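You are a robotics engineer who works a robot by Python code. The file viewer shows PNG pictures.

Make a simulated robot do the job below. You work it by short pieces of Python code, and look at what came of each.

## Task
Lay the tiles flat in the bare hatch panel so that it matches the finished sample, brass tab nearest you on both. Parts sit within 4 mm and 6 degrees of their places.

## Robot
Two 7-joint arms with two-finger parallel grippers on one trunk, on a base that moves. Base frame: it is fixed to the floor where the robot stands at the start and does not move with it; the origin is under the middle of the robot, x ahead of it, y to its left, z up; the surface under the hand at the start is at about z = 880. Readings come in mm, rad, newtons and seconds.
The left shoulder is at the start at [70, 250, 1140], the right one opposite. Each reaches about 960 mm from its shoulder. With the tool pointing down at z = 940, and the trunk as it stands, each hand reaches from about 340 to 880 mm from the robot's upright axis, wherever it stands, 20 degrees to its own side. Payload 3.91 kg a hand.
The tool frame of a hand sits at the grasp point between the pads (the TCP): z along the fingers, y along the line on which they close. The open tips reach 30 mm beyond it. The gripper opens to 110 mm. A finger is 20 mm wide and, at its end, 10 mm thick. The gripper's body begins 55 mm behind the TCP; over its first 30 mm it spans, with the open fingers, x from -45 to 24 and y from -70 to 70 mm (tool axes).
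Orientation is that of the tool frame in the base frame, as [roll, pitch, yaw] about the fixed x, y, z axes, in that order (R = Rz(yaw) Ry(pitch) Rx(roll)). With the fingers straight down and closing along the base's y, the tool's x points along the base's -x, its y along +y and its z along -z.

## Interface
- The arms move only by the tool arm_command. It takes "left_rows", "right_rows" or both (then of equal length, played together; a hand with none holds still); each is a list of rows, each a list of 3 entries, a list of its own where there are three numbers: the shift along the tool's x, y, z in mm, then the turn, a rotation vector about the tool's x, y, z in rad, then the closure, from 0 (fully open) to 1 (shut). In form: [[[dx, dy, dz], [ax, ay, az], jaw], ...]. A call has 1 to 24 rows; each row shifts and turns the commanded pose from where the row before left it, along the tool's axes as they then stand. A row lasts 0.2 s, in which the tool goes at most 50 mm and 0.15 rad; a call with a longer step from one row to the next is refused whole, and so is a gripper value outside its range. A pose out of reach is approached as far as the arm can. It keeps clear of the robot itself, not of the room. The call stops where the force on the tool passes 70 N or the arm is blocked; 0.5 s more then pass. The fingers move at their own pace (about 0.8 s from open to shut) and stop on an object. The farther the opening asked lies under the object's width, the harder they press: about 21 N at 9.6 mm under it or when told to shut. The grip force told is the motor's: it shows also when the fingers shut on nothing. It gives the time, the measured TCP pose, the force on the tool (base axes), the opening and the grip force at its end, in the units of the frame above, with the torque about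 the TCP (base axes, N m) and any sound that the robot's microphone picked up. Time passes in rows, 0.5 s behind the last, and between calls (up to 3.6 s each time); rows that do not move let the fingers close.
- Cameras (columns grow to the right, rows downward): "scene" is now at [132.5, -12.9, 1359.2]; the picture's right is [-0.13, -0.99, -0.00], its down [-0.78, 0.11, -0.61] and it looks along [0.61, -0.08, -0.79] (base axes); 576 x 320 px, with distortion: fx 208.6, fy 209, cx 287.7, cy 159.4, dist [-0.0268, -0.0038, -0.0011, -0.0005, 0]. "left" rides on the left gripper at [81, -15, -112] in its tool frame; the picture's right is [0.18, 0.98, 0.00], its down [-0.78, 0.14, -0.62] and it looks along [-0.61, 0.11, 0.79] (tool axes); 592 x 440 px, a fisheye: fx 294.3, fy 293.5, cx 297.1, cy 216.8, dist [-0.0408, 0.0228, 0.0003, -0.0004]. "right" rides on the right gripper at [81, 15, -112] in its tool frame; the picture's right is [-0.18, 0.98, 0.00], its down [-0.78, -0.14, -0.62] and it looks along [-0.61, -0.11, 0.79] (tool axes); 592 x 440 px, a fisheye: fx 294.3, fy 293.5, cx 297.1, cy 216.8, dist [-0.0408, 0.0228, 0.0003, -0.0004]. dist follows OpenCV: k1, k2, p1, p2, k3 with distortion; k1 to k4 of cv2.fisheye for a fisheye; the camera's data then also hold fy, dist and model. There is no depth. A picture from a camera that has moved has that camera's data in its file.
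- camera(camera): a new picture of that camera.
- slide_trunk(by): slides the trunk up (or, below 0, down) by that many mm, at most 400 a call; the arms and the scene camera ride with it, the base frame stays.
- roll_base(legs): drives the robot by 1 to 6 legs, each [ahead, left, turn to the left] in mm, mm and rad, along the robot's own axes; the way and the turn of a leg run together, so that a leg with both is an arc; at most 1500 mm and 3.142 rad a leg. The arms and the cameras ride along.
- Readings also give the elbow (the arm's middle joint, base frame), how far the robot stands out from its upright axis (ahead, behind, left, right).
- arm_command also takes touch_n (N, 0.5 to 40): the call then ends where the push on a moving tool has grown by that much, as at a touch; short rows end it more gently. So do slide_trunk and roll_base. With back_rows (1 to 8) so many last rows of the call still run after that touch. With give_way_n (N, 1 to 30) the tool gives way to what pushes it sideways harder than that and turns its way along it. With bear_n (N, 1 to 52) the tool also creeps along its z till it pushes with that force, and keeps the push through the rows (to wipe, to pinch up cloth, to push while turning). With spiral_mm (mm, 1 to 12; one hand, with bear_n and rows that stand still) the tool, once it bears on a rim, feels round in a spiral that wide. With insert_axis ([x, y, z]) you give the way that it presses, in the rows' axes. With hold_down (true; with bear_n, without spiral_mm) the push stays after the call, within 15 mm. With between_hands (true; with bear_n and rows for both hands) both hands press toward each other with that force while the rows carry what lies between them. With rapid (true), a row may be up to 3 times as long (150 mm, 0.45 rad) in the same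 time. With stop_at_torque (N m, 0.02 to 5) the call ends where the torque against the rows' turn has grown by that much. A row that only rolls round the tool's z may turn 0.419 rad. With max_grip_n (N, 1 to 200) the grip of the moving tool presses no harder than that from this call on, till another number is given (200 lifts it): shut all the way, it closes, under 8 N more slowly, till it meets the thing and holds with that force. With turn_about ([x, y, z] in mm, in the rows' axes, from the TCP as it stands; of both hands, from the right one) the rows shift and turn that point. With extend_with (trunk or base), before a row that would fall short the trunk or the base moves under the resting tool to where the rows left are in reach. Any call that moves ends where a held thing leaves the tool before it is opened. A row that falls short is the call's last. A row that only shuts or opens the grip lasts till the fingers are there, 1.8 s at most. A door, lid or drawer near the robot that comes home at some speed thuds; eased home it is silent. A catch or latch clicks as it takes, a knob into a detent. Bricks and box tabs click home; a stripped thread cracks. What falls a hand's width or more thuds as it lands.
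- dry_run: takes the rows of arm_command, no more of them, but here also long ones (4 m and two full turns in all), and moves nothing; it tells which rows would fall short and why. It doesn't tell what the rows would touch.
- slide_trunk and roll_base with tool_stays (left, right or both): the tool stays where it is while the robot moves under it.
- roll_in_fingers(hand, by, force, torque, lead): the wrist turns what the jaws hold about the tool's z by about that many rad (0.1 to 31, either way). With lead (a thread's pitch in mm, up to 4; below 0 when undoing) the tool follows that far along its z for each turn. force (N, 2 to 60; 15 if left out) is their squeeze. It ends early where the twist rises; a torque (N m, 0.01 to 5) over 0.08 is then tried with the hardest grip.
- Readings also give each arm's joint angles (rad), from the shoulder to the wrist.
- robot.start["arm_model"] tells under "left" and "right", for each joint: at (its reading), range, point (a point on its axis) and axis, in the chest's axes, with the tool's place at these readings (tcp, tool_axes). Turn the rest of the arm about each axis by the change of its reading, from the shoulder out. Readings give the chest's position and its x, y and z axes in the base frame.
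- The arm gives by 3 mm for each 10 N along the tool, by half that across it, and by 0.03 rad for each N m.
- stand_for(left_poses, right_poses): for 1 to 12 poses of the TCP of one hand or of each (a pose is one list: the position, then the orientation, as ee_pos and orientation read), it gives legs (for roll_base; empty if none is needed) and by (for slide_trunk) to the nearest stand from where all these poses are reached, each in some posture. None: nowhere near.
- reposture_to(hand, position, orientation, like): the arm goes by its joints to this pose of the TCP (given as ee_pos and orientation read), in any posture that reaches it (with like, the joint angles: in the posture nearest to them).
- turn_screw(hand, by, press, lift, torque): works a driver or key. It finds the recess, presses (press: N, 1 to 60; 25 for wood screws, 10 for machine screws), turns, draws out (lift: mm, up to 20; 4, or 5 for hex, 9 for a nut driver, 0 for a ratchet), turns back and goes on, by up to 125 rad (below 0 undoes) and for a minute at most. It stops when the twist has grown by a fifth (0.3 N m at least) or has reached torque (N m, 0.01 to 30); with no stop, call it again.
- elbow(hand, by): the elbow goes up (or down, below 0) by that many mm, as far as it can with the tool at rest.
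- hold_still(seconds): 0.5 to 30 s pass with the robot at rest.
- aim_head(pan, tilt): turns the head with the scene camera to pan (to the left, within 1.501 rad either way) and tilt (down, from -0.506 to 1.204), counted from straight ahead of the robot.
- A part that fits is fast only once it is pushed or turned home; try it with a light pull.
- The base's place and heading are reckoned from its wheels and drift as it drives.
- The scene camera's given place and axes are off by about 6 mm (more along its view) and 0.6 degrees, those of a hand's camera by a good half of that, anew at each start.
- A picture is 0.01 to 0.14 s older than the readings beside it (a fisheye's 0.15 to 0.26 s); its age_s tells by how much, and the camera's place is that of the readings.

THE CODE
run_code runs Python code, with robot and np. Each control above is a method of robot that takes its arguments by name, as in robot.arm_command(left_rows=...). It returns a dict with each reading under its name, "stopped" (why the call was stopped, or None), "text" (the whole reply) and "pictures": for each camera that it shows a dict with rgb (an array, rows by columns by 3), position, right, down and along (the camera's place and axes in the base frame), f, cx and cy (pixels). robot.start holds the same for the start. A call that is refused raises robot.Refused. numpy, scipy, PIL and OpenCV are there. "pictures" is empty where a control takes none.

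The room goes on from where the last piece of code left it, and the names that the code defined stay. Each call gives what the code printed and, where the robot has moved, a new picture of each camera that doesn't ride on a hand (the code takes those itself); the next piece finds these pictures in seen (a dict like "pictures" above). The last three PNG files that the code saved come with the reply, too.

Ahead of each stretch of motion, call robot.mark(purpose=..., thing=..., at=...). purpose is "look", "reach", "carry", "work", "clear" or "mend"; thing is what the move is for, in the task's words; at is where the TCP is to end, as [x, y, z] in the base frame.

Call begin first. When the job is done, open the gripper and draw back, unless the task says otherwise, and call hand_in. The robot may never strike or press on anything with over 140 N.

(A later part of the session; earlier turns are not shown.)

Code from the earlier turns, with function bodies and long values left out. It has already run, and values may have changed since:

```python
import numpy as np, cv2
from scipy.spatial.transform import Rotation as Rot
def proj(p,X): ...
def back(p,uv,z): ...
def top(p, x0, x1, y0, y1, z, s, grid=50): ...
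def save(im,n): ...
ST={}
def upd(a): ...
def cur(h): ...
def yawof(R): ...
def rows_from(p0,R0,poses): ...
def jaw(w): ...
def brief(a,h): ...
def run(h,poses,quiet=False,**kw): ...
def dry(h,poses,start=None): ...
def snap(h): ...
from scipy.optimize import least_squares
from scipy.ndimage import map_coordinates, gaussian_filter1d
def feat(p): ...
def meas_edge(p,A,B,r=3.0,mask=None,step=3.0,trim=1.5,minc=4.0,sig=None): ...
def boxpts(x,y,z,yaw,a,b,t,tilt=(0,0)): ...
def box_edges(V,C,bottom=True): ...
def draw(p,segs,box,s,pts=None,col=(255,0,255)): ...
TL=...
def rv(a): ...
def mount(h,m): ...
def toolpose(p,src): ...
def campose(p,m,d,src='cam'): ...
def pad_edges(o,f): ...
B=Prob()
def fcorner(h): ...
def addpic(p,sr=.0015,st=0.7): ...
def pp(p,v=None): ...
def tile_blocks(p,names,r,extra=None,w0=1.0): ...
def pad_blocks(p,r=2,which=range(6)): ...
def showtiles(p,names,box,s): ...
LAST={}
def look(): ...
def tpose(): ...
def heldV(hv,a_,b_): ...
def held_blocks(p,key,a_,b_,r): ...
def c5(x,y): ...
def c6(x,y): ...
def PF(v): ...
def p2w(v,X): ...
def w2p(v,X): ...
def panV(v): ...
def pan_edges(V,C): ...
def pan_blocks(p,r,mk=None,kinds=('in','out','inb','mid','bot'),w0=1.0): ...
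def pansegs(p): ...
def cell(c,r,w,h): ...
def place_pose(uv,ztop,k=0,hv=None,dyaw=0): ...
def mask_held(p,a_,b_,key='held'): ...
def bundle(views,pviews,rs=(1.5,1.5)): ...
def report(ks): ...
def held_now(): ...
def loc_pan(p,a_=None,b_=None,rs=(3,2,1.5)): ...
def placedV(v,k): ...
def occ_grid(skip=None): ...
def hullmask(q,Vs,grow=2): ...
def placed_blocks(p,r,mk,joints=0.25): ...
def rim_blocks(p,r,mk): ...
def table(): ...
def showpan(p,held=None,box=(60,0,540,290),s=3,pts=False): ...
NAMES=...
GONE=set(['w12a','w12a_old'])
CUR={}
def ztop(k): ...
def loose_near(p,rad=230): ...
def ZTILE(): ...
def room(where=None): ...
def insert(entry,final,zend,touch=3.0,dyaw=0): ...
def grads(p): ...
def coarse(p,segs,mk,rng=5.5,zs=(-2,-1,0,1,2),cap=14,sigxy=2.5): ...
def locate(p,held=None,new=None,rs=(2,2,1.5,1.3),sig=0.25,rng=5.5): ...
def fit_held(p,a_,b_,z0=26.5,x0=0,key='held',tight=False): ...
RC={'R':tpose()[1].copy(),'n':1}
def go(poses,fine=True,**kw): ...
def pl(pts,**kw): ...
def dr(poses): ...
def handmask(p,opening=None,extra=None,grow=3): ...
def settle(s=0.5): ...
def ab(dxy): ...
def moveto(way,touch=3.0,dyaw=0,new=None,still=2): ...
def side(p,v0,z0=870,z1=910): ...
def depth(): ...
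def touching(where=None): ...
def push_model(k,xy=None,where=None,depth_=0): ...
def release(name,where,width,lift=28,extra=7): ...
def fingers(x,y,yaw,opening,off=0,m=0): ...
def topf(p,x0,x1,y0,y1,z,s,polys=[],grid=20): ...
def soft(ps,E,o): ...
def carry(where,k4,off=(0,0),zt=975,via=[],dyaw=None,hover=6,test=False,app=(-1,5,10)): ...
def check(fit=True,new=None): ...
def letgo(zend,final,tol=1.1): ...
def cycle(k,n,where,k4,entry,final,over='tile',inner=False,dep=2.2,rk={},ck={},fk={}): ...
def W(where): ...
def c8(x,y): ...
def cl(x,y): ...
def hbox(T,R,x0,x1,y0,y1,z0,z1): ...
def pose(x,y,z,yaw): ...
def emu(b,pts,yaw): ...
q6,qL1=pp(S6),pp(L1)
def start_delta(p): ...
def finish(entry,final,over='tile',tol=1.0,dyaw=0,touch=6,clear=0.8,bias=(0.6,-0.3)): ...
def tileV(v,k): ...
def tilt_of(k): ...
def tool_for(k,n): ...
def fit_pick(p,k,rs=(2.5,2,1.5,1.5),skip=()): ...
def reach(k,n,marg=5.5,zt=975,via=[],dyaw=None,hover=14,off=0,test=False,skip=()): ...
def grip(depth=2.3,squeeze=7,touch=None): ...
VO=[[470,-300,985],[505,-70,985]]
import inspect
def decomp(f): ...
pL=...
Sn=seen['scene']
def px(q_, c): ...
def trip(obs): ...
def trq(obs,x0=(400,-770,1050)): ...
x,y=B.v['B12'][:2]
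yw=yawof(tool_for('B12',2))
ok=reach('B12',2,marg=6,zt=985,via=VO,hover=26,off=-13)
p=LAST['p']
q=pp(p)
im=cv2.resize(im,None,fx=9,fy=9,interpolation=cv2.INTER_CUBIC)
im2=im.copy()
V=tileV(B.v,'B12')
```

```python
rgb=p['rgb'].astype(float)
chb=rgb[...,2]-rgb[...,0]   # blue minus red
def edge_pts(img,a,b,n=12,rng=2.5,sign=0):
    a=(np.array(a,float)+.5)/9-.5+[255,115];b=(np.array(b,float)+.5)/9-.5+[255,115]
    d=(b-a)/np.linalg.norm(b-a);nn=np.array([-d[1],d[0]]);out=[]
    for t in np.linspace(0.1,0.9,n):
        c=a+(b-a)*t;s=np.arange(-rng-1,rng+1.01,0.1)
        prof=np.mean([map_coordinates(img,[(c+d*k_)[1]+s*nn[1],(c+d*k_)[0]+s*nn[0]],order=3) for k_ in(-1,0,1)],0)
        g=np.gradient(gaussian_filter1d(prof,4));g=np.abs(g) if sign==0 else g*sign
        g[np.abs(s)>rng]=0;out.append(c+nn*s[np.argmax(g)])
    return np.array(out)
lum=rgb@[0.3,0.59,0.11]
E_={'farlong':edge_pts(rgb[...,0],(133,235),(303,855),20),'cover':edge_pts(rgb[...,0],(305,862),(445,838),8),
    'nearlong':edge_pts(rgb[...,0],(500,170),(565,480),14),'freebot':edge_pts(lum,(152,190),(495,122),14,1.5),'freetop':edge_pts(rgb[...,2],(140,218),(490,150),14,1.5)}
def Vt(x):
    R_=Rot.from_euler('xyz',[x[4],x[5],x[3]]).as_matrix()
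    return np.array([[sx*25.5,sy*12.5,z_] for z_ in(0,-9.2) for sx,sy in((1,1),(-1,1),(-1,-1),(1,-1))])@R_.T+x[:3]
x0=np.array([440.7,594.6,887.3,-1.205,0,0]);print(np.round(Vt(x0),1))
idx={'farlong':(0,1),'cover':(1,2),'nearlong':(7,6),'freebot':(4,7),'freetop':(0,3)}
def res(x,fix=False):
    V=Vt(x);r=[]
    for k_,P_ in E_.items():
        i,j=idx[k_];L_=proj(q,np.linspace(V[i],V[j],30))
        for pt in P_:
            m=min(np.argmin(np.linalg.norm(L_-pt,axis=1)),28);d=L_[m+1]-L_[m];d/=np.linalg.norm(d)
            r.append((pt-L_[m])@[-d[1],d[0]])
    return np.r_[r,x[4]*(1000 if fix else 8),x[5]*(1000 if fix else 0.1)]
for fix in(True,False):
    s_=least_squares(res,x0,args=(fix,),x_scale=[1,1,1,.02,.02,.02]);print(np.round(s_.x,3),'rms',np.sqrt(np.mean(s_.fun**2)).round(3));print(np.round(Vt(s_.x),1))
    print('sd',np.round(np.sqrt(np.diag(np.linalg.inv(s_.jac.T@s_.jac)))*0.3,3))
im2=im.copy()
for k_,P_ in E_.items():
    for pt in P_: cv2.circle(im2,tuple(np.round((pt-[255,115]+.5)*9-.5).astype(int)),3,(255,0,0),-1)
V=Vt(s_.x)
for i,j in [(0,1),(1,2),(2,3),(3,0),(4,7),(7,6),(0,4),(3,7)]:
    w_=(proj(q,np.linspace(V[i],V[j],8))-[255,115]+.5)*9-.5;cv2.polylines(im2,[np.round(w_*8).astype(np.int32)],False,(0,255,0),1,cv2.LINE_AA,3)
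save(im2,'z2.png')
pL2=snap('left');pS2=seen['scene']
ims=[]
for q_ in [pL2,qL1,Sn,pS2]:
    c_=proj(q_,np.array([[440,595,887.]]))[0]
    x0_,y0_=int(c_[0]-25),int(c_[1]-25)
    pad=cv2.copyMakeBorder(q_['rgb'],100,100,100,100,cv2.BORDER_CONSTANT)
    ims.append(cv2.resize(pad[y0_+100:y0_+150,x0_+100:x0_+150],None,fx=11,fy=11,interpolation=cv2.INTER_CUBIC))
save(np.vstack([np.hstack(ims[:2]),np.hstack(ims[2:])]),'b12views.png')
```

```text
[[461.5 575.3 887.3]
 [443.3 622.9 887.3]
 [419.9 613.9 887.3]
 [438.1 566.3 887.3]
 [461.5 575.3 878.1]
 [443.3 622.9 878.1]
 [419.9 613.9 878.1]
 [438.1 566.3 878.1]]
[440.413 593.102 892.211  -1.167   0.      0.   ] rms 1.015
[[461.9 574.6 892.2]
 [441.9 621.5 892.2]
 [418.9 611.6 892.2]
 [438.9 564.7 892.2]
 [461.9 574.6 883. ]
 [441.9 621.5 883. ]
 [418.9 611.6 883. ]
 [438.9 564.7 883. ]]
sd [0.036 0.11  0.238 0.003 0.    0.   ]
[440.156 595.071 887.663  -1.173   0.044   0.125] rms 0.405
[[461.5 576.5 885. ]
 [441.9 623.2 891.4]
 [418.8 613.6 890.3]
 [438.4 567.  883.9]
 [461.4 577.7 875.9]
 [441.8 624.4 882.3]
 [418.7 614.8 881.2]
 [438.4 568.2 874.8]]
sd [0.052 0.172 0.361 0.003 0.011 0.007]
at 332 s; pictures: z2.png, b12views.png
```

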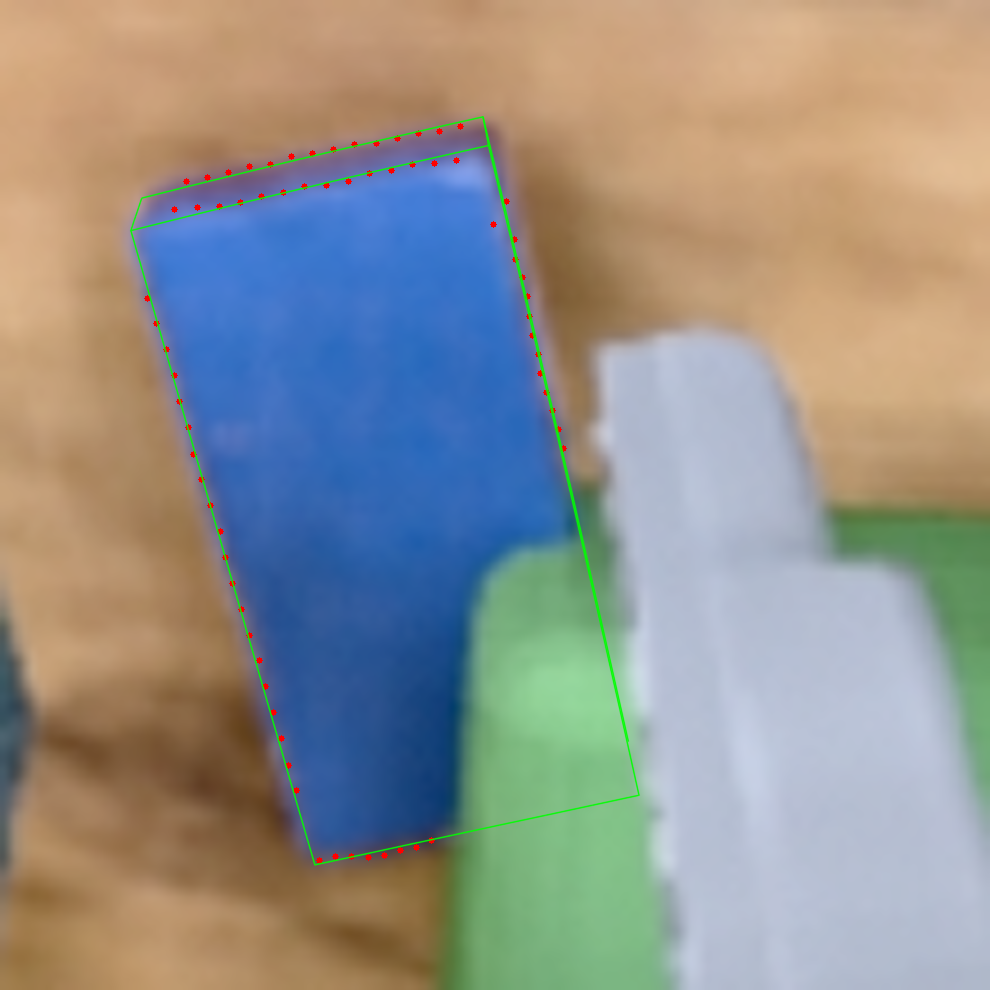

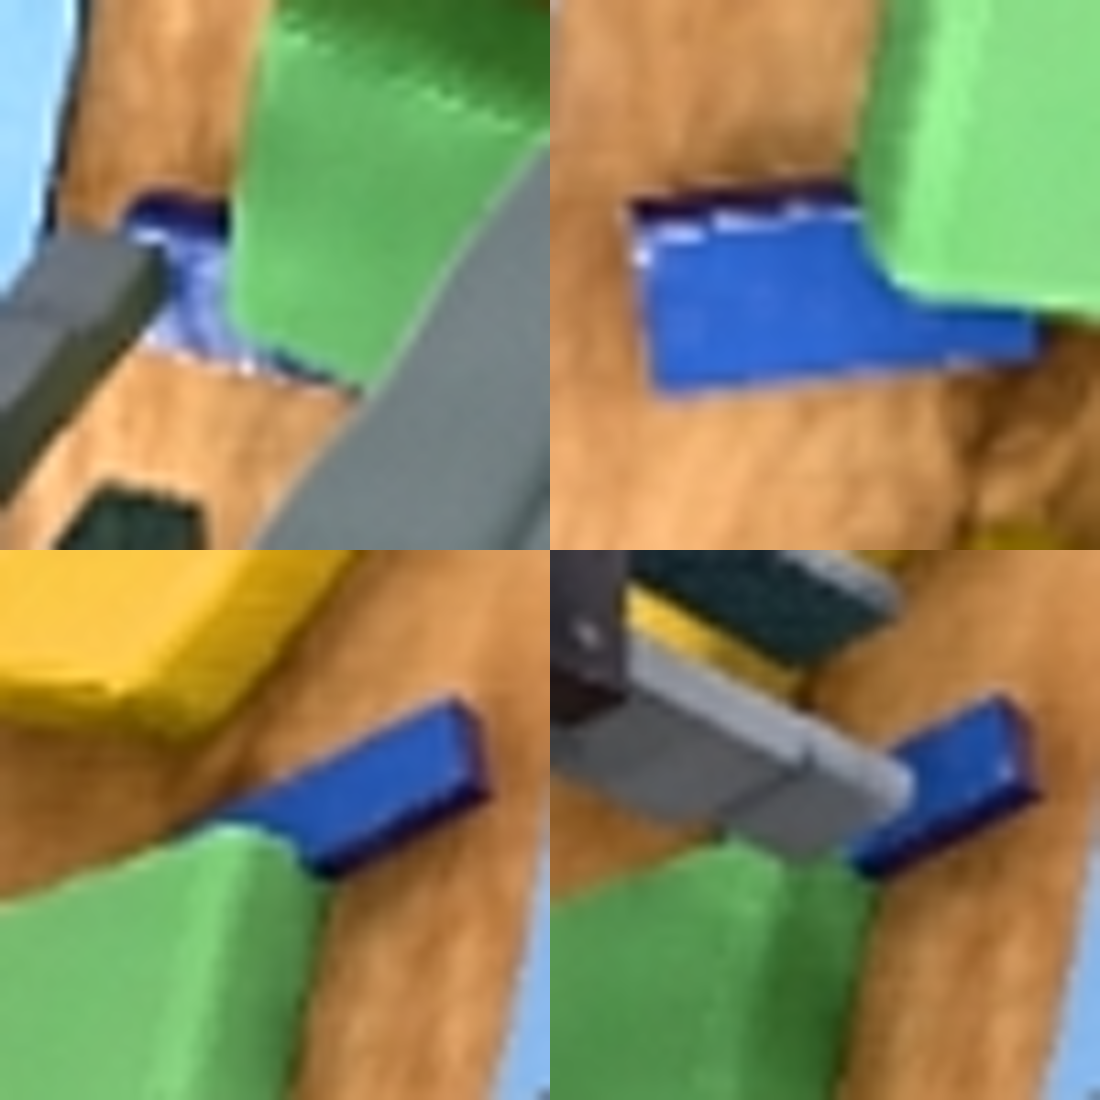

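```python
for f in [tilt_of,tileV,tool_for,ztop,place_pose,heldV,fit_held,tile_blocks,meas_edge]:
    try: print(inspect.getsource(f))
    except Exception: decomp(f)
print({k_:np.round(B.v[k_],3) for k_ in TL if len(B.v[k_])>4})
```

```text
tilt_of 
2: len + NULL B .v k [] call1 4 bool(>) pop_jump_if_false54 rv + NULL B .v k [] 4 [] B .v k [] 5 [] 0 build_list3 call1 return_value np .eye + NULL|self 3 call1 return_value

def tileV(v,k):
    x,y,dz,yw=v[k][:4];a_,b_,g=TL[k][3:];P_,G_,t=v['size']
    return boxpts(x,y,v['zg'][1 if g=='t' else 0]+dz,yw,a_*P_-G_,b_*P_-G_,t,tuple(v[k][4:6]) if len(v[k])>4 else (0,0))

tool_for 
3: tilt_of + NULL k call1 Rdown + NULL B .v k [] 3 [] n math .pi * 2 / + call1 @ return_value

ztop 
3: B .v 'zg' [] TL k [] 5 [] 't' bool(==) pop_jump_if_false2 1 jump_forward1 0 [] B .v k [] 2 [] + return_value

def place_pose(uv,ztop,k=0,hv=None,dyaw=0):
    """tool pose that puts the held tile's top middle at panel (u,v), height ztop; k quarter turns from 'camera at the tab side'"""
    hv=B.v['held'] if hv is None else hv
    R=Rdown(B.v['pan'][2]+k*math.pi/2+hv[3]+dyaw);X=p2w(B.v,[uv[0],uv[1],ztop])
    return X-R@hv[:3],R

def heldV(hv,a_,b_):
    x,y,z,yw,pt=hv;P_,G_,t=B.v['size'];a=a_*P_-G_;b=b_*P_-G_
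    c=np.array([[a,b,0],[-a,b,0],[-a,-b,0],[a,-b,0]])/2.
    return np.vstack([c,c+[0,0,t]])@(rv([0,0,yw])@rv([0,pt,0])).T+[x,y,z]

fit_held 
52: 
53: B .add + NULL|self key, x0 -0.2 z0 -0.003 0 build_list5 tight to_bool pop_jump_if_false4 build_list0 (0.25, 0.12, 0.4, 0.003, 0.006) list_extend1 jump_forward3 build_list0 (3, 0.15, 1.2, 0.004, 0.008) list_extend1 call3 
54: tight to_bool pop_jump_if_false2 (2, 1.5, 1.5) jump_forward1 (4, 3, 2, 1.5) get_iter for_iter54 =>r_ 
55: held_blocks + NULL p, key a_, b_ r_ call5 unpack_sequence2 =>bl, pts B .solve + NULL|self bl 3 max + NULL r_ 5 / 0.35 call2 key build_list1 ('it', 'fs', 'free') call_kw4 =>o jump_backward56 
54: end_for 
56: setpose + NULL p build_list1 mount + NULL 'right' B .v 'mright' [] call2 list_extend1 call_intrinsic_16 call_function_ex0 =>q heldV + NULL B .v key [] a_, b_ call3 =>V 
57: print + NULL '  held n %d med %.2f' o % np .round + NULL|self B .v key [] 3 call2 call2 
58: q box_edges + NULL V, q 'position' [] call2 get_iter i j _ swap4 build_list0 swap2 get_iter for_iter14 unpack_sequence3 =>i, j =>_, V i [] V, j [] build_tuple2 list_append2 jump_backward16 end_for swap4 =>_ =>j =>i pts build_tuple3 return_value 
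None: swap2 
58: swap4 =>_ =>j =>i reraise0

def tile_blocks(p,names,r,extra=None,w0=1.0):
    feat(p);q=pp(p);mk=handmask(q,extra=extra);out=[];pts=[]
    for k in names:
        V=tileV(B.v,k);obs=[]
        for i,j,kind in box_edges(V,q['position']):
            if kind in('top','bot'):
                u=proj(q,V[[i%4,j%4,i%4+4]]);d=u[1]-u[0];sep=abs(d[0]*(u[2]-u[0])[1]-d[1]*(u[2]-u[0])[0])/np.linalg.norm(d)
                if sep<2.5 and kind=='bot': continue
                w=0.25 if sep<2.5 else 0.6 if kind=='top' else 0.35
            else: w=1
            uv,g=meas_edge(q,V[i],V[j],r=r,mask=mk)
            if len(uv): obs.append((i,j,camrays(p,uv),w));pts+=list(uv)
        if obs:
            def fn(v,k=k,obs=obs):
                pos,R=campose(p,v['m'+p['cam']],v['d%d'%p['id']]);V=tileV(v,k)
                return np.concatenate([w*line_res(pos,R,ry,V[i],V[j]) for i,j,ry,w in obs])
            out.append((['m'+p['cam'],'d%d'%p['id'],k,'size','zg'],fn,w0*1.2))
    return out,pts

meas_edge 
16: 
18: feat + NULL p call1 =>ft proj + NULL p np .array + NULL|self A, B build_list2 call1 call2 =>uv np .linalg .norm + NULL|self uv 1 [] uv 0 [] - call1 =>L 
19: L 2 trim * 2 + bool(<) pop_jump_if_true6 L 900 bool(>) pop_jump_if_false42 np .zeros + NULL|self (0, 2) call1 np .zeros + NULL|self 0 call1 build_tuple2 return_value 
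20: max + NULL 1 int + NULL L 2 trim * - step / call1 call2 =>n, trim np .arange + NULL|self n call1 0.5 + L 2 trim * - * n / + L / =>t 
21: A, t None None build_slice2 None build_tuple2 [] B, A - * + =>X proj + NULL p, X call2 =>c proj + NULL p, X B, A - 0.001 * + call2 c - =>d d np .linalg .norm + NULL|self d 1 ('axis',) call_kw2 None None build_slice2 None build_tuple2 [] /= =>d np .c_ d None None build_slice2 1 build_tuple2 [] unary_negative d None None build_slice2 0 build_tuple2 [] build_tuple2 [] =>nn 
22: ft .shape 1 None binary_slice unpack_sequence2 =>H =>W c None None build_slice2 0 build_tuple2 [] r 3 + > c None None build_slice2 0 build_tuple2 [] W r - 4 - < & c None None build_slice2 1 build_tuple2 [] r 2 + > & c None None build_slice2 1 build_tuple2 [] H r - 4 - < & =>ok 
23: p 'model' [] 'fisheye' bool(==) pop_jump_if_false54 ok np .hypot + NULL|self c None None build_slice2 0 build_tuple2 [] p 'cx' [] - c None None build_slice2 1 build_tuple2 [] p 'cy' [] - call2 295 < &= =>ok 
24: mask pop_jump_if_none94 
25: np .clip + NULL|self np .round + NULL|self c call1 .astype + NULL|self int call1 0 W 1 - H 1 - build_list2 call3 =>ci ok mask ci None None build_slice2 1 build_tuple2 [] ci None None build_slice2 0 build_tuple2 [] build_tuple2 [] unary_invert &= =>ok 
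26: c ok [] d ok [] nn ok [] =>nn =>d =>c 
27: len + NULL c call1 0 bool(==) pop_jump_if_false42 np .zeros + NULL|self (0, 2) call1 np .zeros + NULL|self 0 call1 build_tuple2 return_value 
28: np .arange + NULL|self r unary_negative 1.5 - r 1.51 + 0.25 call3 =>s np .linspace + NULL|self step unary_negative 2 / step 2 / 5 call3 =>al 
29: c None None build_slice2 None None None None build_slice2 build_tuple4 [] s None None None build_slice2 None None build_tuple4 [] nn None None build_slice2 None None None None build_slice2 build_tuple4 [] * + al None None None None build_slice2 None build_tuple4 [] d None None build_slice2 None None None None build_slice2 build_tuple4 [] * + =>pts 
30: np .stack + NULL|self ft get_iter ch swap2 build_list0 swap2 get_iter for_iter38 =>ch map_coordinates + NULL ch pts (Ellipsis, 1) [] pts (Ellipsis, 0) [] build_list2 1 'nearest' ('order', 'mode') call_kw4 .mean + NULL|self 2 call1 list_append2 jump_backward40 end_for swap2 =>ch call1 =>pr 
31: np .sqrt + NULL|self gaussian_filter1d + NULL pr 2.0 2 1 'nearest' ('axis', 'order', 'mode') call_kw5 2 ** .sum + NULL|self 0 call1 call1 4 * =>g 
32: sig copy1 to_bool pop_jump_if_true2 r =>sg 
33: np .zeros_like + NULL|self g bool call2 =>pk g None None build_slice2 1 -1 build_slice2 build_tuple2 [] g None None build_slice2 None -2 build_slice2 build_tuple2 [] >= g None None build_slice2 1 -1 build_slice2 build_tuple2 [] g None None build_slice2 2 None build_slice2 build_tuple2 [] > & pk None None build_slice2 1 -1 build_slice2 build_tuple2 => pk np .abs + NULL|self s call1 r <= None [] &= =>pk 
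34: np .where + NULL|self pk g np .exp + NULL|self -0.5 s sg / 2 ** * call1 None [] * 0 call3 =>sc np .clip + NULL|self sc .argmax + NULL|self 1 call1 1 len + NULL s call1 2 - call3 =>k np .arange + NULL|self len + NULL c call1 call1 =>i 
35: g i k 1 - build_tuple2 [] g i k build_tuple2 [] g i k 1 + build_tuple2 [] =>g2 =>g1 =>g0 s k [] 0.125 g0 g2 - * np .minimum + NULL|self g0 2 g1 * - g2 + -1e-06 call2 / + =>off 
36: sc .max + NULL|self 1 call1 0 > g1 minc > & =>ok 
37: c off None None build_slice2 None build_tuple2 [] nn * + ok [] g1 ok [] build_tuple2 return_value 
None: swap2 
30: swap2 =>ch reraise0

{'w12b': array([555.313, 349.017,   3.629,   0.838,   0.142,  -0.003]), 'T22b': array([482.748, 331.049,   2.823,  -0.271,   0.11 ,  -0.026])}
at 332 s; pictures: none, as the robot has not moved
```

```python
def greenmask(rgb,g=2):
    r=rgb.astype(int);m=((r[...,1]-r[...,0]>25)&(r[...,1]-r[...,2]>20)).astype(np.uint8)
    return cv2.dilate(m,np.ones((2*g+1,2*g+1),np.uint8))>0
def Vt6(x): return boxpts(x[0],x[1],x[2],x[3],51,25,9.2,(x[4],x[5]))
print(B.v['size'],B.v['zg'],np.round(Vt6([440,595,887,-1.17,0.1,0.04]),1))
vw_=[dict(q),dict(qL1),dict(Sn),dict(pL)]
for v_ in vw_: v_.pop('feat',None) if False else None
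def shifted(v_,o):
    w=dict(v_);w['position']=np.array(v_['position'],float)-np.r_[o,0];return w
x=np.array([440.2,595.1,888.5,-1.173,0.11,0.045, 0,0, 0,0, 0,0.])
# first offsets of the far views from the free far corner
for n_,(v_,u) in enumerate([(qL1,px(qL1,(143,390))),(Sn,px(Sn,(440,190))),(pL,px(pL,(172,338)))]):
    V=Vt6(x);x[6+2*n_:8+2*n_]=(back(v_,u[None],V[0,2])[0]-V[0])[:2]
print(x[6:])
mks=[greenmask(v_['rgb']) for v_ in vw_];mks[0]|=handmask(q)
for v_ in vw_: feat(v_)
def fitall(x,use=(0,1,2),fixz=None,flat=False):
    for r_ in(2.5,2,1.5,1.3):
        obs=[]
        for n_ in use:
            v_=vw_[n_];w=v_ if n_==0 else shifted(v_,x[4+2*n_:6+2*n_]);V=Vt6(x)
            for i,j,kind in box_edges(V,w['position']):
                uv,g=meas_edge(w,V[i],V[j],r=r_,mask=mks[n_])
                wt=1 if kind=='sil' else 0.4
                if kind in('top','bot'):
                    u=proj(w,V[[i%4,j%4,i%4+4]]);d=u[1]-u[0];sep=abs(d[0]*(u[2]-u[0])[1]-d[1]*(u[2]-u[0])[0])/np.linalg.norm(d)
                    if sep<2.5 and kind=='bot': continue
                    wt=0.25 if sep<2.5 else 0.6 if kind=='top' else 0.35
                    if sep<1: wt=0.8
                if len(uv): obs.append((n_,i,j,uv,wt))
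        def f(x):
            V=Vt6(x);r=[]
            for n_,i,j,uv,wt in obs:
                w=vw_[n_] if n_==0 else shifted(vw_[n_],x[4+2*n_:6+2*n_])
                a_,b_=proj(w,V[[i,j]]) ;m_=proj(w,((V[i]+V[j])/2)[None])[0];d=(b_-a_)/np.linalg.norm(b_-a_);nn=np.array([-d[1],d[0]])
                t=((uv-a_)@d)/np.linalg.norm(b_-a_);r+=list(wt*((uv-a_)@nn-4*t*(1-t)*((m_-a_)@nn)))
            r+=list(x[6:]*0.01)
            if fixz is not None: r.append((V[:,2].min()-fixz)*0.5)
            if flat: r+=[x[4]*300,x[5]*300]
            return np.array(r)
        s=least_squares(f,x,loss='soft_l1',f_scale=0.3,x_scale=[1,1,1,.02,.02,.02]+[1]*6);x=s.x
    print(use,np.round(x,3),'n',len(s.fun),'med',np.median(np.abs(s.fun)).round(3),'cost',round(s.cost,2),'zs',np.round(Vt6(x)[:,2],1));return x,obs
xa,oa=fitall(x.copy(),(0,))
xb,ob=fitall(x.copy(),(0,1,2))
xc,oc=fitall(x.copy(),(0,1,2),fixz=878.1)
xd,od=fitall(x.copy(),(0,1,2),flat=True)
ims=[]
for n_ in(0,1,2):
    w=vw_[n_] if n_==0 else shifted(vw_[n_],xb[4+2*n_:6+2*n_]);V=Vt6(xb);c_=proj(w,V.mean(0)[None])[0];hw_=50 if n_==0 else 25;sc=500//(2*hw_)
    x0_,y0_=int(c_[0]-hw_),int(c_[1]-hw_);pad=cv2.copyMakeBorder(w['rgb'],100,100,100,100,cv2.BORDER_CONSTANT)
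    im_=cv2.resize(pad[y0_+100:y0_+100+2*hw_,x0_+100:x0_+100+2*hw_],None,fx=sc,fy=sc,interpolation=cv2.INTER_CUBIC)
    for i,j,_ in box_edges(V,w['position']):
        w_=(proj(w,np.linspace(V[i],V[j],8))-[x0_,y0_]+.5)*sc-.5;cv2.polylines(im_,[np.round(w_*8).astype(np.int32)],False,(255,255,0),1,cv2.LINE_AA,3)
    for m_,i,j,uv,wt in ob:
        if m_==n_:
            for pt in uv: cv2.circle(im_,tuple(np.round((pt-[x0_,y0_]+.5)*sc-.5).astype(int)),2,(255,0,0),-1)
    ims.append(im_)
save(np.hstack(ims),'joint.png')
```

```text
[25.99649474  1.01553819  9.14894341] [887.28401666 891.09125084] [[461.4 576.5 884.3]
 [441.6 623.2 889.8]
 [418.6 613.5 889.7]
 [438.4 566.8 884.2]
 [461.  577.5 875.1]
 [441.2 624.1 880.6]
 [418.2 614.4 880.6]
 [438.  567.7 875.1]]
[-0.26797069  1.04775351  1.26234597 -6.70458819  5.97254093 -6.66319002]
(0,) [440.583 593.933 890.636  -1.178   0.075   0.132   0.      0.      0.      0.      0.      0.   ] n 70 med 0.088 cost 0.95 zs [886.4 892.5 894.9 888.8 877.3 883.4 885.8 879.7]
(0, 1, 2) [440.505 594.089 890.187  -1.18    0.087   0.102  -0.949   1.125   3.205  -9.079   0.      0.   ] n 110 med 0.081 cost 1.23 zs [886.4 892.5 894.  887.9 877.3 883.3 884.8 878.8]
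(0, 1, 2) [440.501 593.862 890.666  -1.181   0.08    0.1    -1.143   1.219   2.868  -9.311   0.      0.   ] n 110 med 0.082 cost 1.25 zs [887.  892.8 894.3 888.6 877.9 883.6 885.2 879.5]
(0, 1, 2) [440.754 594.31  887.467  -1.205   0.      0.     -0.368   1.401   4.47   -8.354   0.      0.   ] n 101 med 0.116 cost 2.21 zs [887.5 887.5 887.5 887.5 878.3 878.3 878.3 878.3]
at 332 s; pictures: joint.png
```

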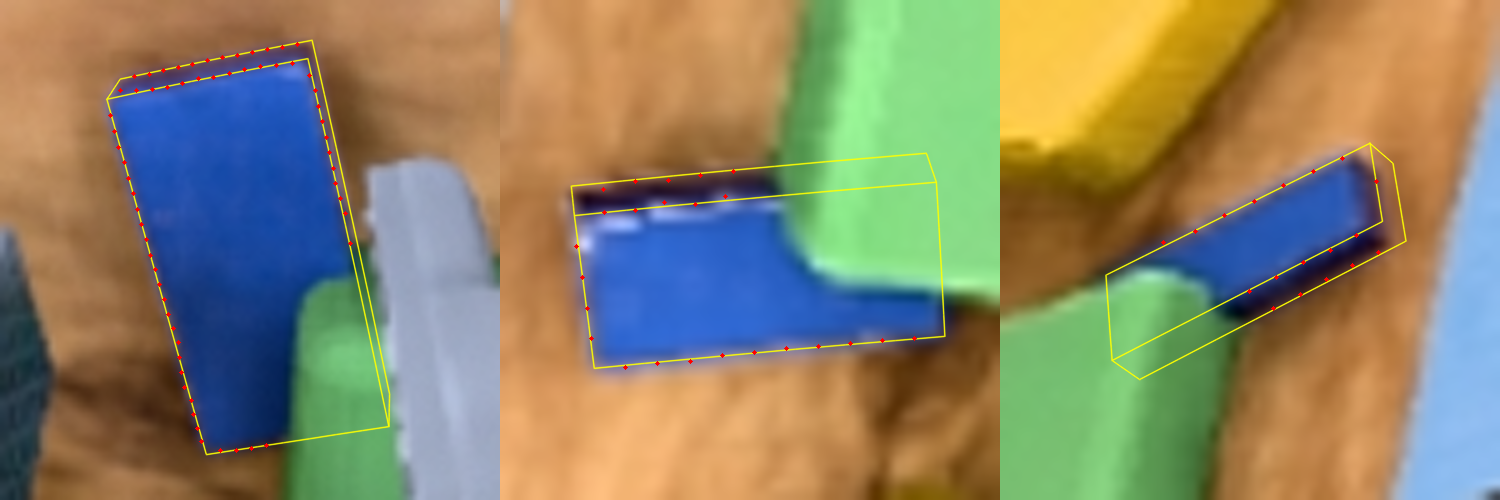

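```python
B.v['B12']=np.array([440.5,593.9,890.6-B.v['zg'][0],-1.18,0.092,0.070])
B.pr['B12']=(B.v['B12'].copy(),np.array([2.5,2.5,0.7,0.05,0.02,0.02]))
R1=tool_for('B12',2);E=np.array([440.5,593.9,890.6])-R1@[-13,0,29.8-2.0]
print(np.round(E,1),np.round(R1,3),tpose())
F_=[np.array([E+R1@[a_,s_*b_,31.8] for a_,b_ in((10,18.5),(-10,18.5),(-10,28.5),(10,28.5))]) for s_ in(1,-1)]
print(np.round(F_,1))
F2=[np.array([E+R1@[a_,s_*b_,9] for a_,b_ in((10,18.5),(-10,18.5),(-10,34),(10,34))]) for s_ in(1,-1)]
save(np.hstack([topf(p,370,500,540,660,881,5,F_),topf(p,370,500,540,660,906,5,F2)]),'plan.png')
```

```text
[447.3 579.4 916.8] [[ 0.377 -0.924 -0.07 ]
 [-0.919 -0.382  0.092]
 [-0.111  0.03  -0.993]] (array([447.60305113, 583.3485141 , 943.38904228]), array([[ 0.3277634 , -0.94475448,  0.00318369],
       [-0.94474698, -0.32777466, -0.00411235],
       [ 0.00492869, -0.0016599 , -0.99998648]]))
[[[431.8 566.  884.6]
  [424.3 584.4 886.8]
  [415.  580.6 887.1]
  [422.6 562.2 884.9]]

 [[466.  580.2 883.5]
  [458.4 598.6 885.7]
  [467.7 602.4 885.4]
  [475.2 584.  883.2]]]
at 332 s; pictures: plan.png
```

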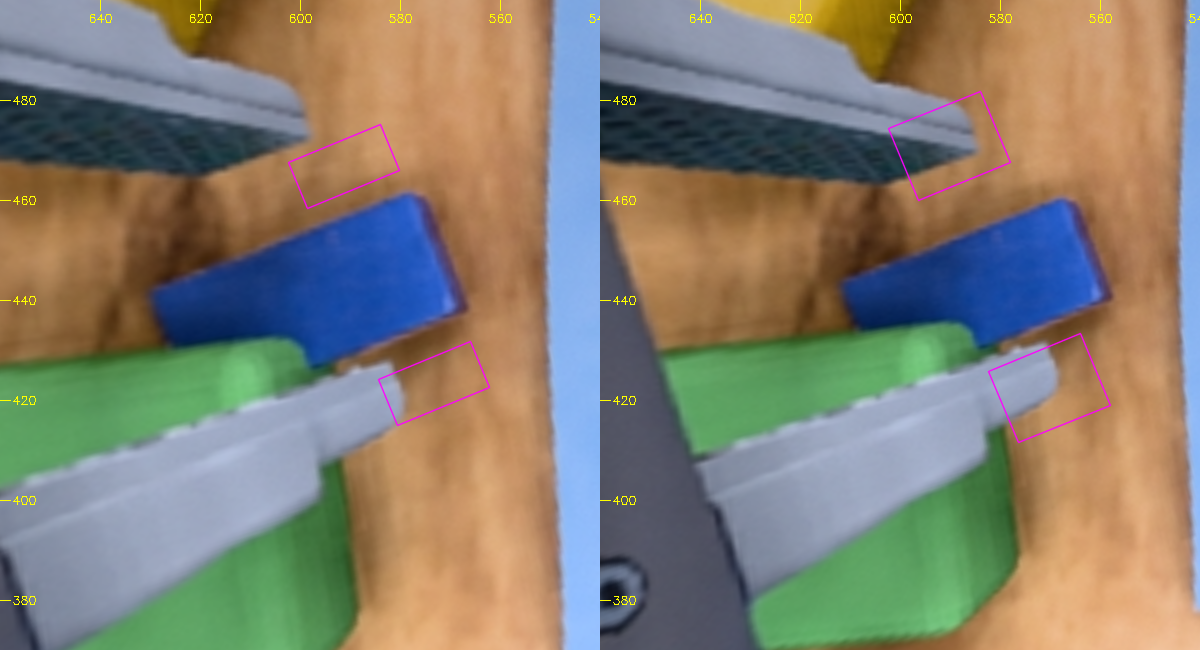

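```python
T,R=tpose();Q=R1@R.T@RC['R'];R0c=RC['R'].copy()
w_=Rot.from_matrix(Q@R0c.T).as_rotvec();print(w_)
J0=jaw(CUR['open']);J=CUR['J']=jaw(CUR['w']-7)
ps=[(T+(E-T)*f,rv(w_*g)@R0c,J0) for f,g in((0.25,0.45),(0.6,0.9),(0.88,1),(1,1),(1,1),(1,1))]+[(E,Q,J)]
t=dr(ps);print(t)
if t=='every row is in reach':
    robot.mark(purpose='reach',thing=NAMES['B12'],at=[float(v) for v in E])
    a=go(ps,fine=False);p=LAST['p'];GONE.add('B12')
    qh,segs,pts=fit_held(p,2,1,z0=27.8,x0=-13)
    CUR['h0']=B.v['held'].copy();print('depth',depth())
    save(draw(qh,segs,(190,60,430,250),4),'held.png')
    save(cv2.resize(p['rgb'],None,fx=2,fy=2,interpolation=cv2.INTER_CUBIC),'right_now.png')
```

```text
[0.09798603 0.07066536 0.05680324]
every row is in reach
t 333.3 rows 7 at [447.  580.5 917.6] err [-0.3  1.1  0.8] [-2  2  1] F [0.1, 0.2, 1.0] open 24.6 grip 14.3 q [ 1.42 -0.17 -1.44  1.13  1.44 -1.54 -0.29] elb [ 478.  188. 1084.]
  held n 66 med 0.35 [-14.971  -0.279  28.925  -0.001   0.006]
depth 2.874741129201947
at 333 s; pictures: scene, held.png, right_now.png
```

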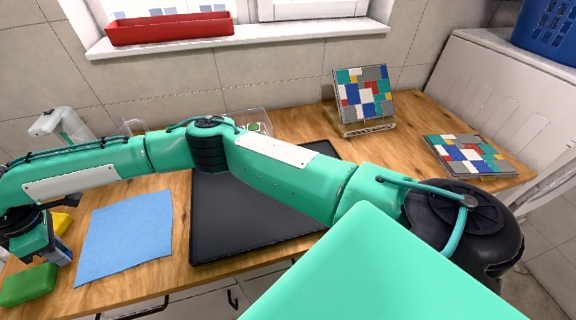

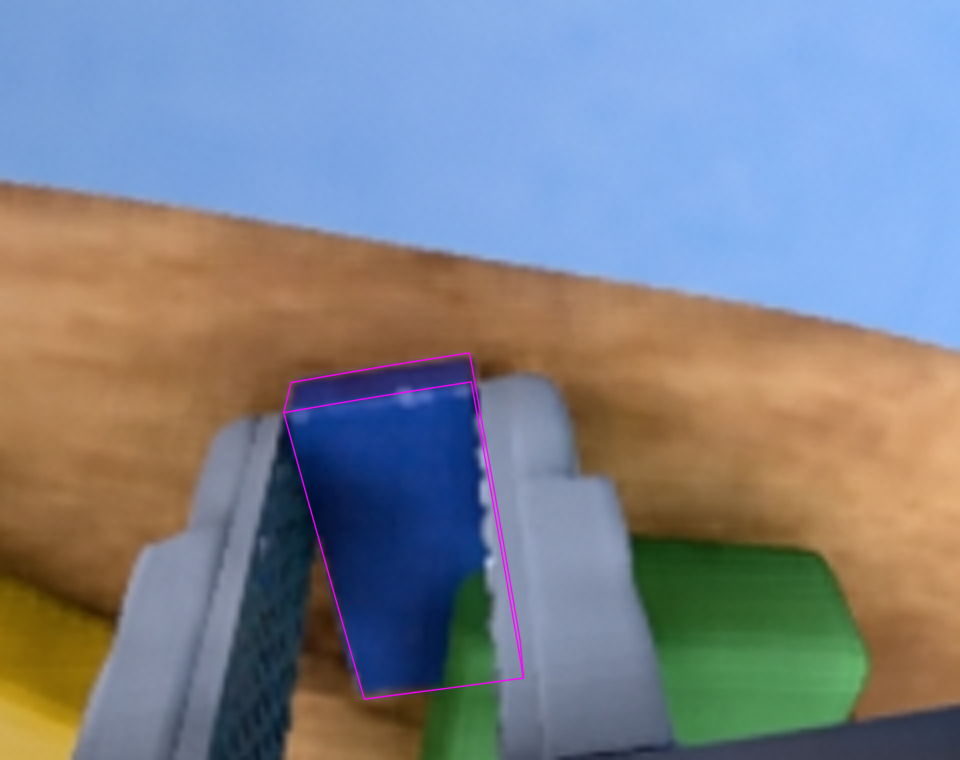

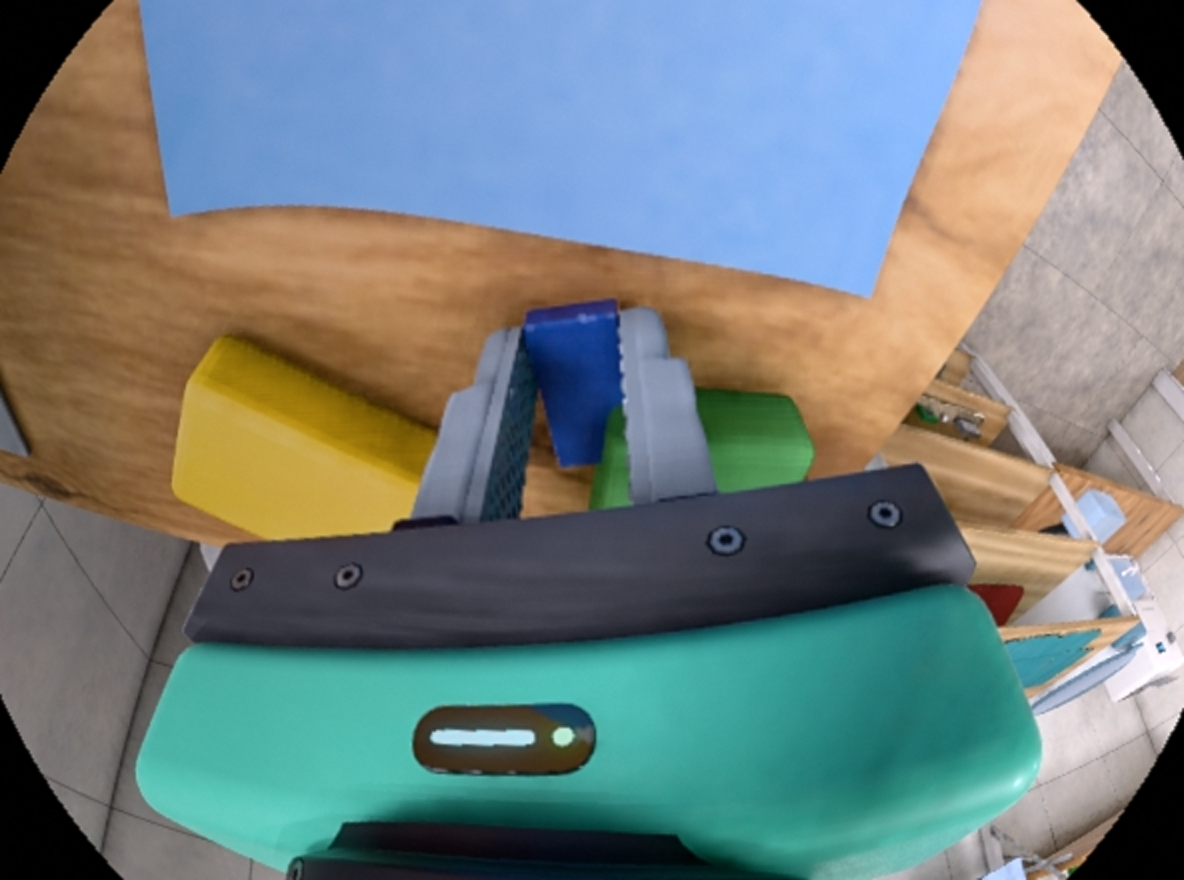

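```python
T,R=tpose();Q=RC['R'].copy();J=CUR['J'];o=np.array([18,-10,2.5])
robot.mark(purpose='carry',thing=NAMES['B12'],at=[float(v) for v in T+o])
ps=[(T+o*f,Q,J) for f in(0.12,0.32,0.55,0.78,0.95,1,1)]
a=go(ps,fine=False,touch_n=5);p=LAST['p']
qh,segs,pts=fit_held(p,2,1,z0=28.9,x0=-15)
print('depth',depth())
save(draw(qh,segs,(190,60,430,250),4),'held.png')
save(cv2.resize(p['rgb'],None,fx=2,fy=2,interpolation=cv2.INTER_CUBIC),'right_now.png')
```

```text
t 334.9 rows 7 at [465.7 570.5 918.6] err [ 0.7  0.  -1.5] [-2  3  0] F [-0.4, -0.1, 0.8] open 24.6 grip 13.7 q [ 1.42 -0.14 -1.43  1.14  1.44 -1.55 -0.32] elb [ 485.  177. 1081.]
  held n 65 med 0.24 [-15.34   -0.287  29.758  -0.002   0.005]
depth 2.041635153839227
at 335 s; pictures: scene, held.png, right_now.png
```

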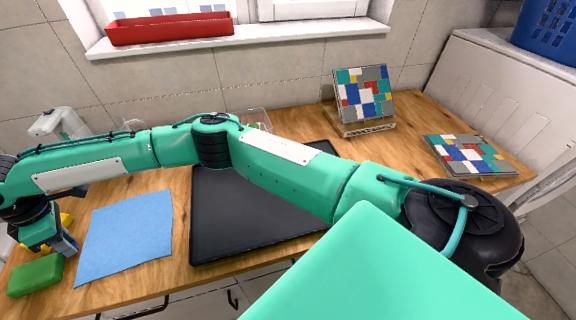

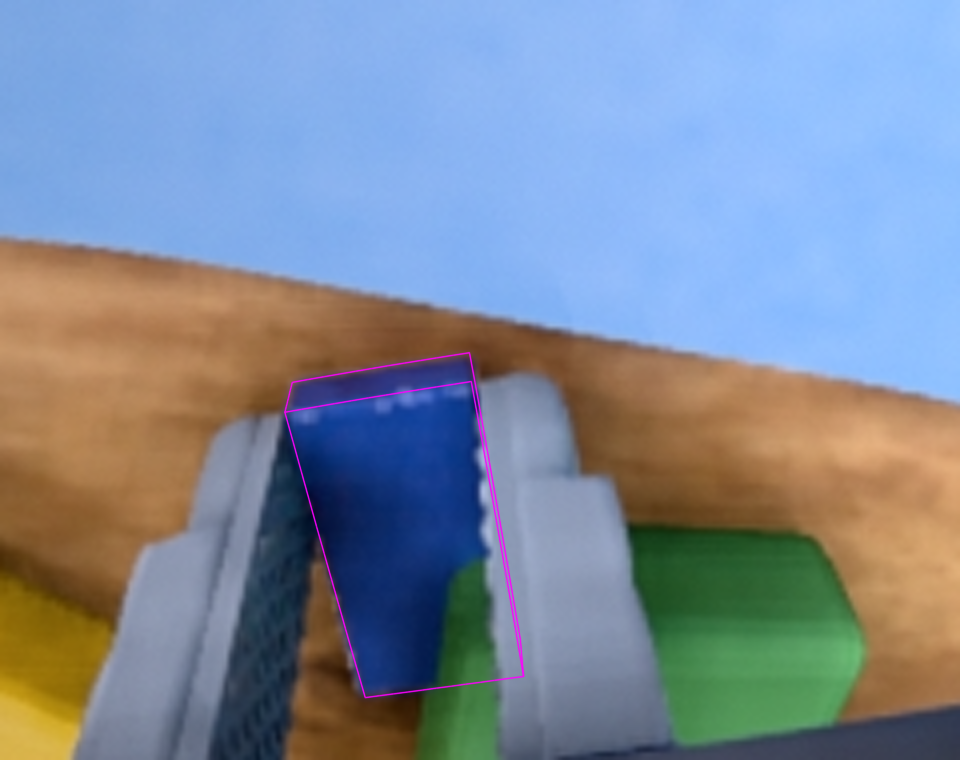

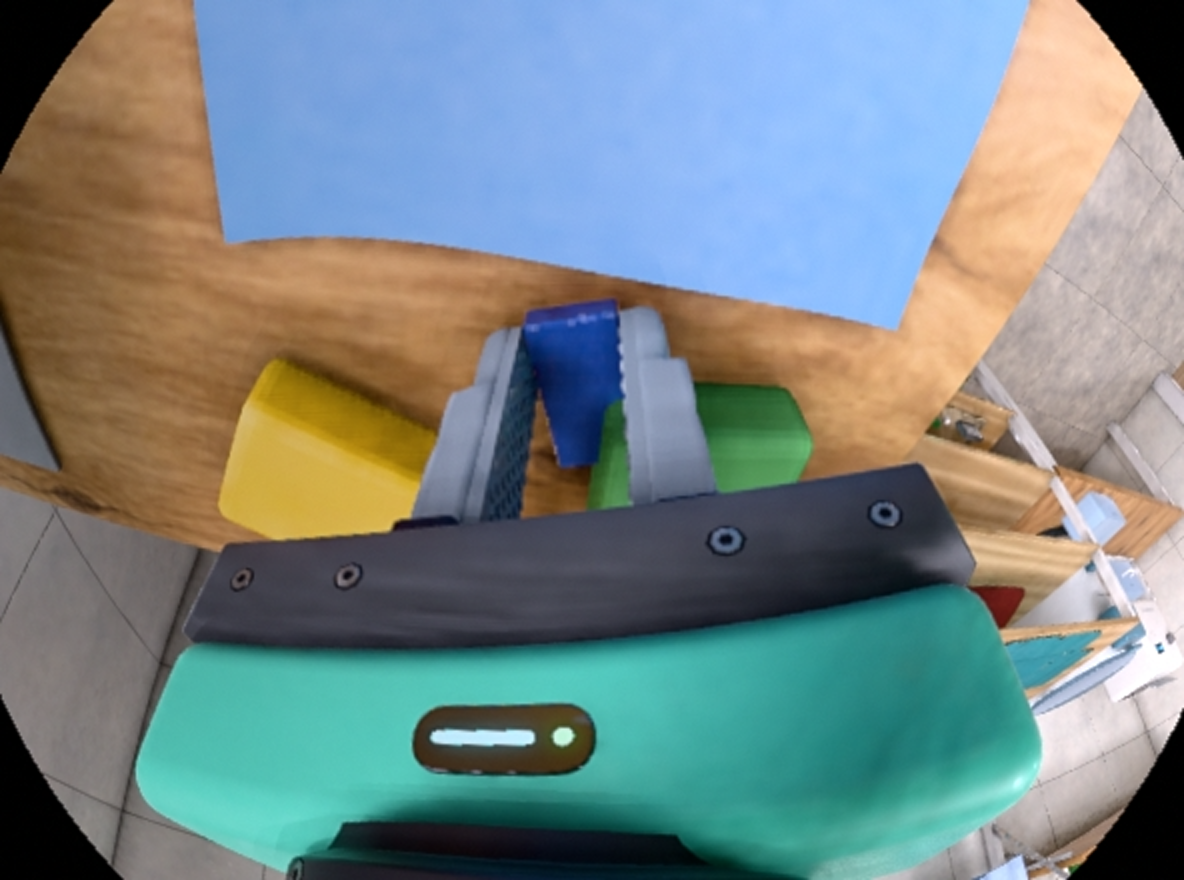

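```python
pL3=snap('left');S7=seen['scene']
ims=[top(q_,340,520,540,720,904,3.2,20) for q_ in (qL1,Sn,S7)]
ims2=[top(q_,340,520,540,720,904,3.2,20) for q_ in (pp(p),pL,pL3)]
save(np.vstack([np.hstack(ims),np.hstack(ims2)]),'block.png')
for f in [cur,run,dry,rows_from,upd,jaw,snap,brief]: decomp(f)
print({k_:v_ for k_,v_ in ST.items() if k_.startswith('left')})
```

```text
cur 
10: np .array + NULL|self ST h '_ee_pos' + [] float call2 Rof + NULL ST h '_orientation' + [] call1 build_tuple2 return_value

run 
61: 
62: cur + NULL h call1 unpack_sequence2 =>p0, R0 rows_from + NULL p0, R0 poses call3 =>rows 
63: len + NULL rows call1 =>n math .ceil n 24 / call1 =>k math .ceil n, k / call1 =>sz 
64: range + NULL 0 n, sz call3 get_iter for_iter57 =>i 
65: upd + NULL robot .arm_command () build_map0 h '_rows' + rows, i i, sz + binary_slice build_map1 dict_merge1 kw dict_merge1 call_function_ex1 call1 =>a 
66: a 'stopped' [] to_bool pop_jump_if_true2 jump_backward57 jump_forward2 
64: end_for 
67: quiet to_bool pop_jump_if_false10 a 'stopped' [] to_bool pop_jump_if_false12 brief + NULL a h call2 
68: a return_value

dry 
69: 
70: cur + NULL h call1 unpack_sequence2 =>p0, R0 rows_from + NULL p0, R0 poses call3 =>rows 
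71: robot .dry_run () build_map0 h '_rows' + rows build_map1 dict_merge1 call_function_ex1 'text' [] return_value

rows_from 
13: 
14: build_list0 =>rows, p0 .copy + NULL|self call0 R0 .copy + NULL|self call0 =>R, p 
15: poses get_iter for_iter225 unpack_sequence3 =>q, Q =>j 
16: R .T np .asarray + NULL|self q float call2 p - @ =>d Rot .from_matrix + NULL|self R .T Q @ call1 .as_rotvec + NULL|self call0 =>a 
17: rows .append + NULL|self d get_iter x swap2 build_list0 swap2 get_iter for_iter14 =>x float + NULL x call1 list_append2 jump_backward16 end_for swap2 =>x a get_iter x swap2 build_list0 swap2 get_iter for_iter14 =>x float + NULL x call1 list_append2 jump_backward16 end_for swap2 =>x float + NULL np .clip + NULL|self j 0 1 call3 call1 build_list3 call1 np .asarray + NULL|self q float call2 Q =>R, p jump_backward227 
15: end_for 
18: rows return_value 
None: swap2 
17: swap2 =>x reraise0 
None: swap2 
17: swap2 =>x reraise0

upd 
4: 
5: a .items + NULL|self call0 get_iter for_iter22 unpack_sequence2 =>k, v 
6: k ('pictures', 'text') contains_op1 pop_jump_if_true2 jump_backward13 v ST k => jump_backward24 
5: end_for 
7: a return_value

jaw 
19: 1 w 110.0 / - return_value

snap 
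73: 
74: robot .camera + NULL|self h ('camera',) call_kw1 =>a, a 'pictures' [] h [] =>p 
75: h 'scene' bool(!=) pop_jump_if_false35 
76: cur + NULL h call1 unpack_sequence2 p 'tcp' => p 'Rt' => ST h '_opening' + [] p 'opening' => 
77: h, p 'cam' => len + NULL PICS call1 p 'id' => PICS .append + NULL|self p call1 p return_value

brief 
57: 
58: print + NULL 't' a 'time_s' [] 'stop' a 'stopped' [] 'pos' a, h '_ee_pos' + [] 'ori' a, h '_orientation' + [] 'F' a, h '_ft_force' + [] 'open' a, h '_opening' + [] 'grip' a, h '_grasp_force' + [] 'q' a, h '_joint angles' + [] 'elb' a, h '_elbow' + [] call18 
59: a 'text' [] .split + NULL|self '\n' call1 get_iter ln swap2 build_list0 swap2 get_iter for_iter28 =>ln, ln .startswith + NULL|self ('time_s', 'left_', 'right_', 'trunk travel', 'robot x', 'st call1 to_bool pop_jump_if_false2 jump_backward26 ln list_append2 jump_backward30 end_for =>extra =>ln 
60: extra to_bool pop_jump_if_false13 print + NULL '  ' extra call2 return_const0 return_const0 
None: swap2 
59: swap2 =>ln reraise0

{'left_ee_pos': [166.2, 754.8, 1149.1], 'left_orientation': [-3.137, 0.001, -2.756], 'left_ft_force': [-0.2, 0.4, -0.4], 'left_moment': [-0.02, 0.02, -0.01], 'left_opening': 109.8, 'left_grasp_force': 0.0, 'left_joint angles': [2.93, 1.499, -2.377, 2.053, 1.915, -2.014, 0.595], 'left_elbow': [-167.9, 802.1, 1173.8], "left joints allow a turn about the tool's z of": [3.491, -2.269], 'left_mean force': [-0.22, -0.01, -0.46]}
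at 335 s; pictures: block.png
```

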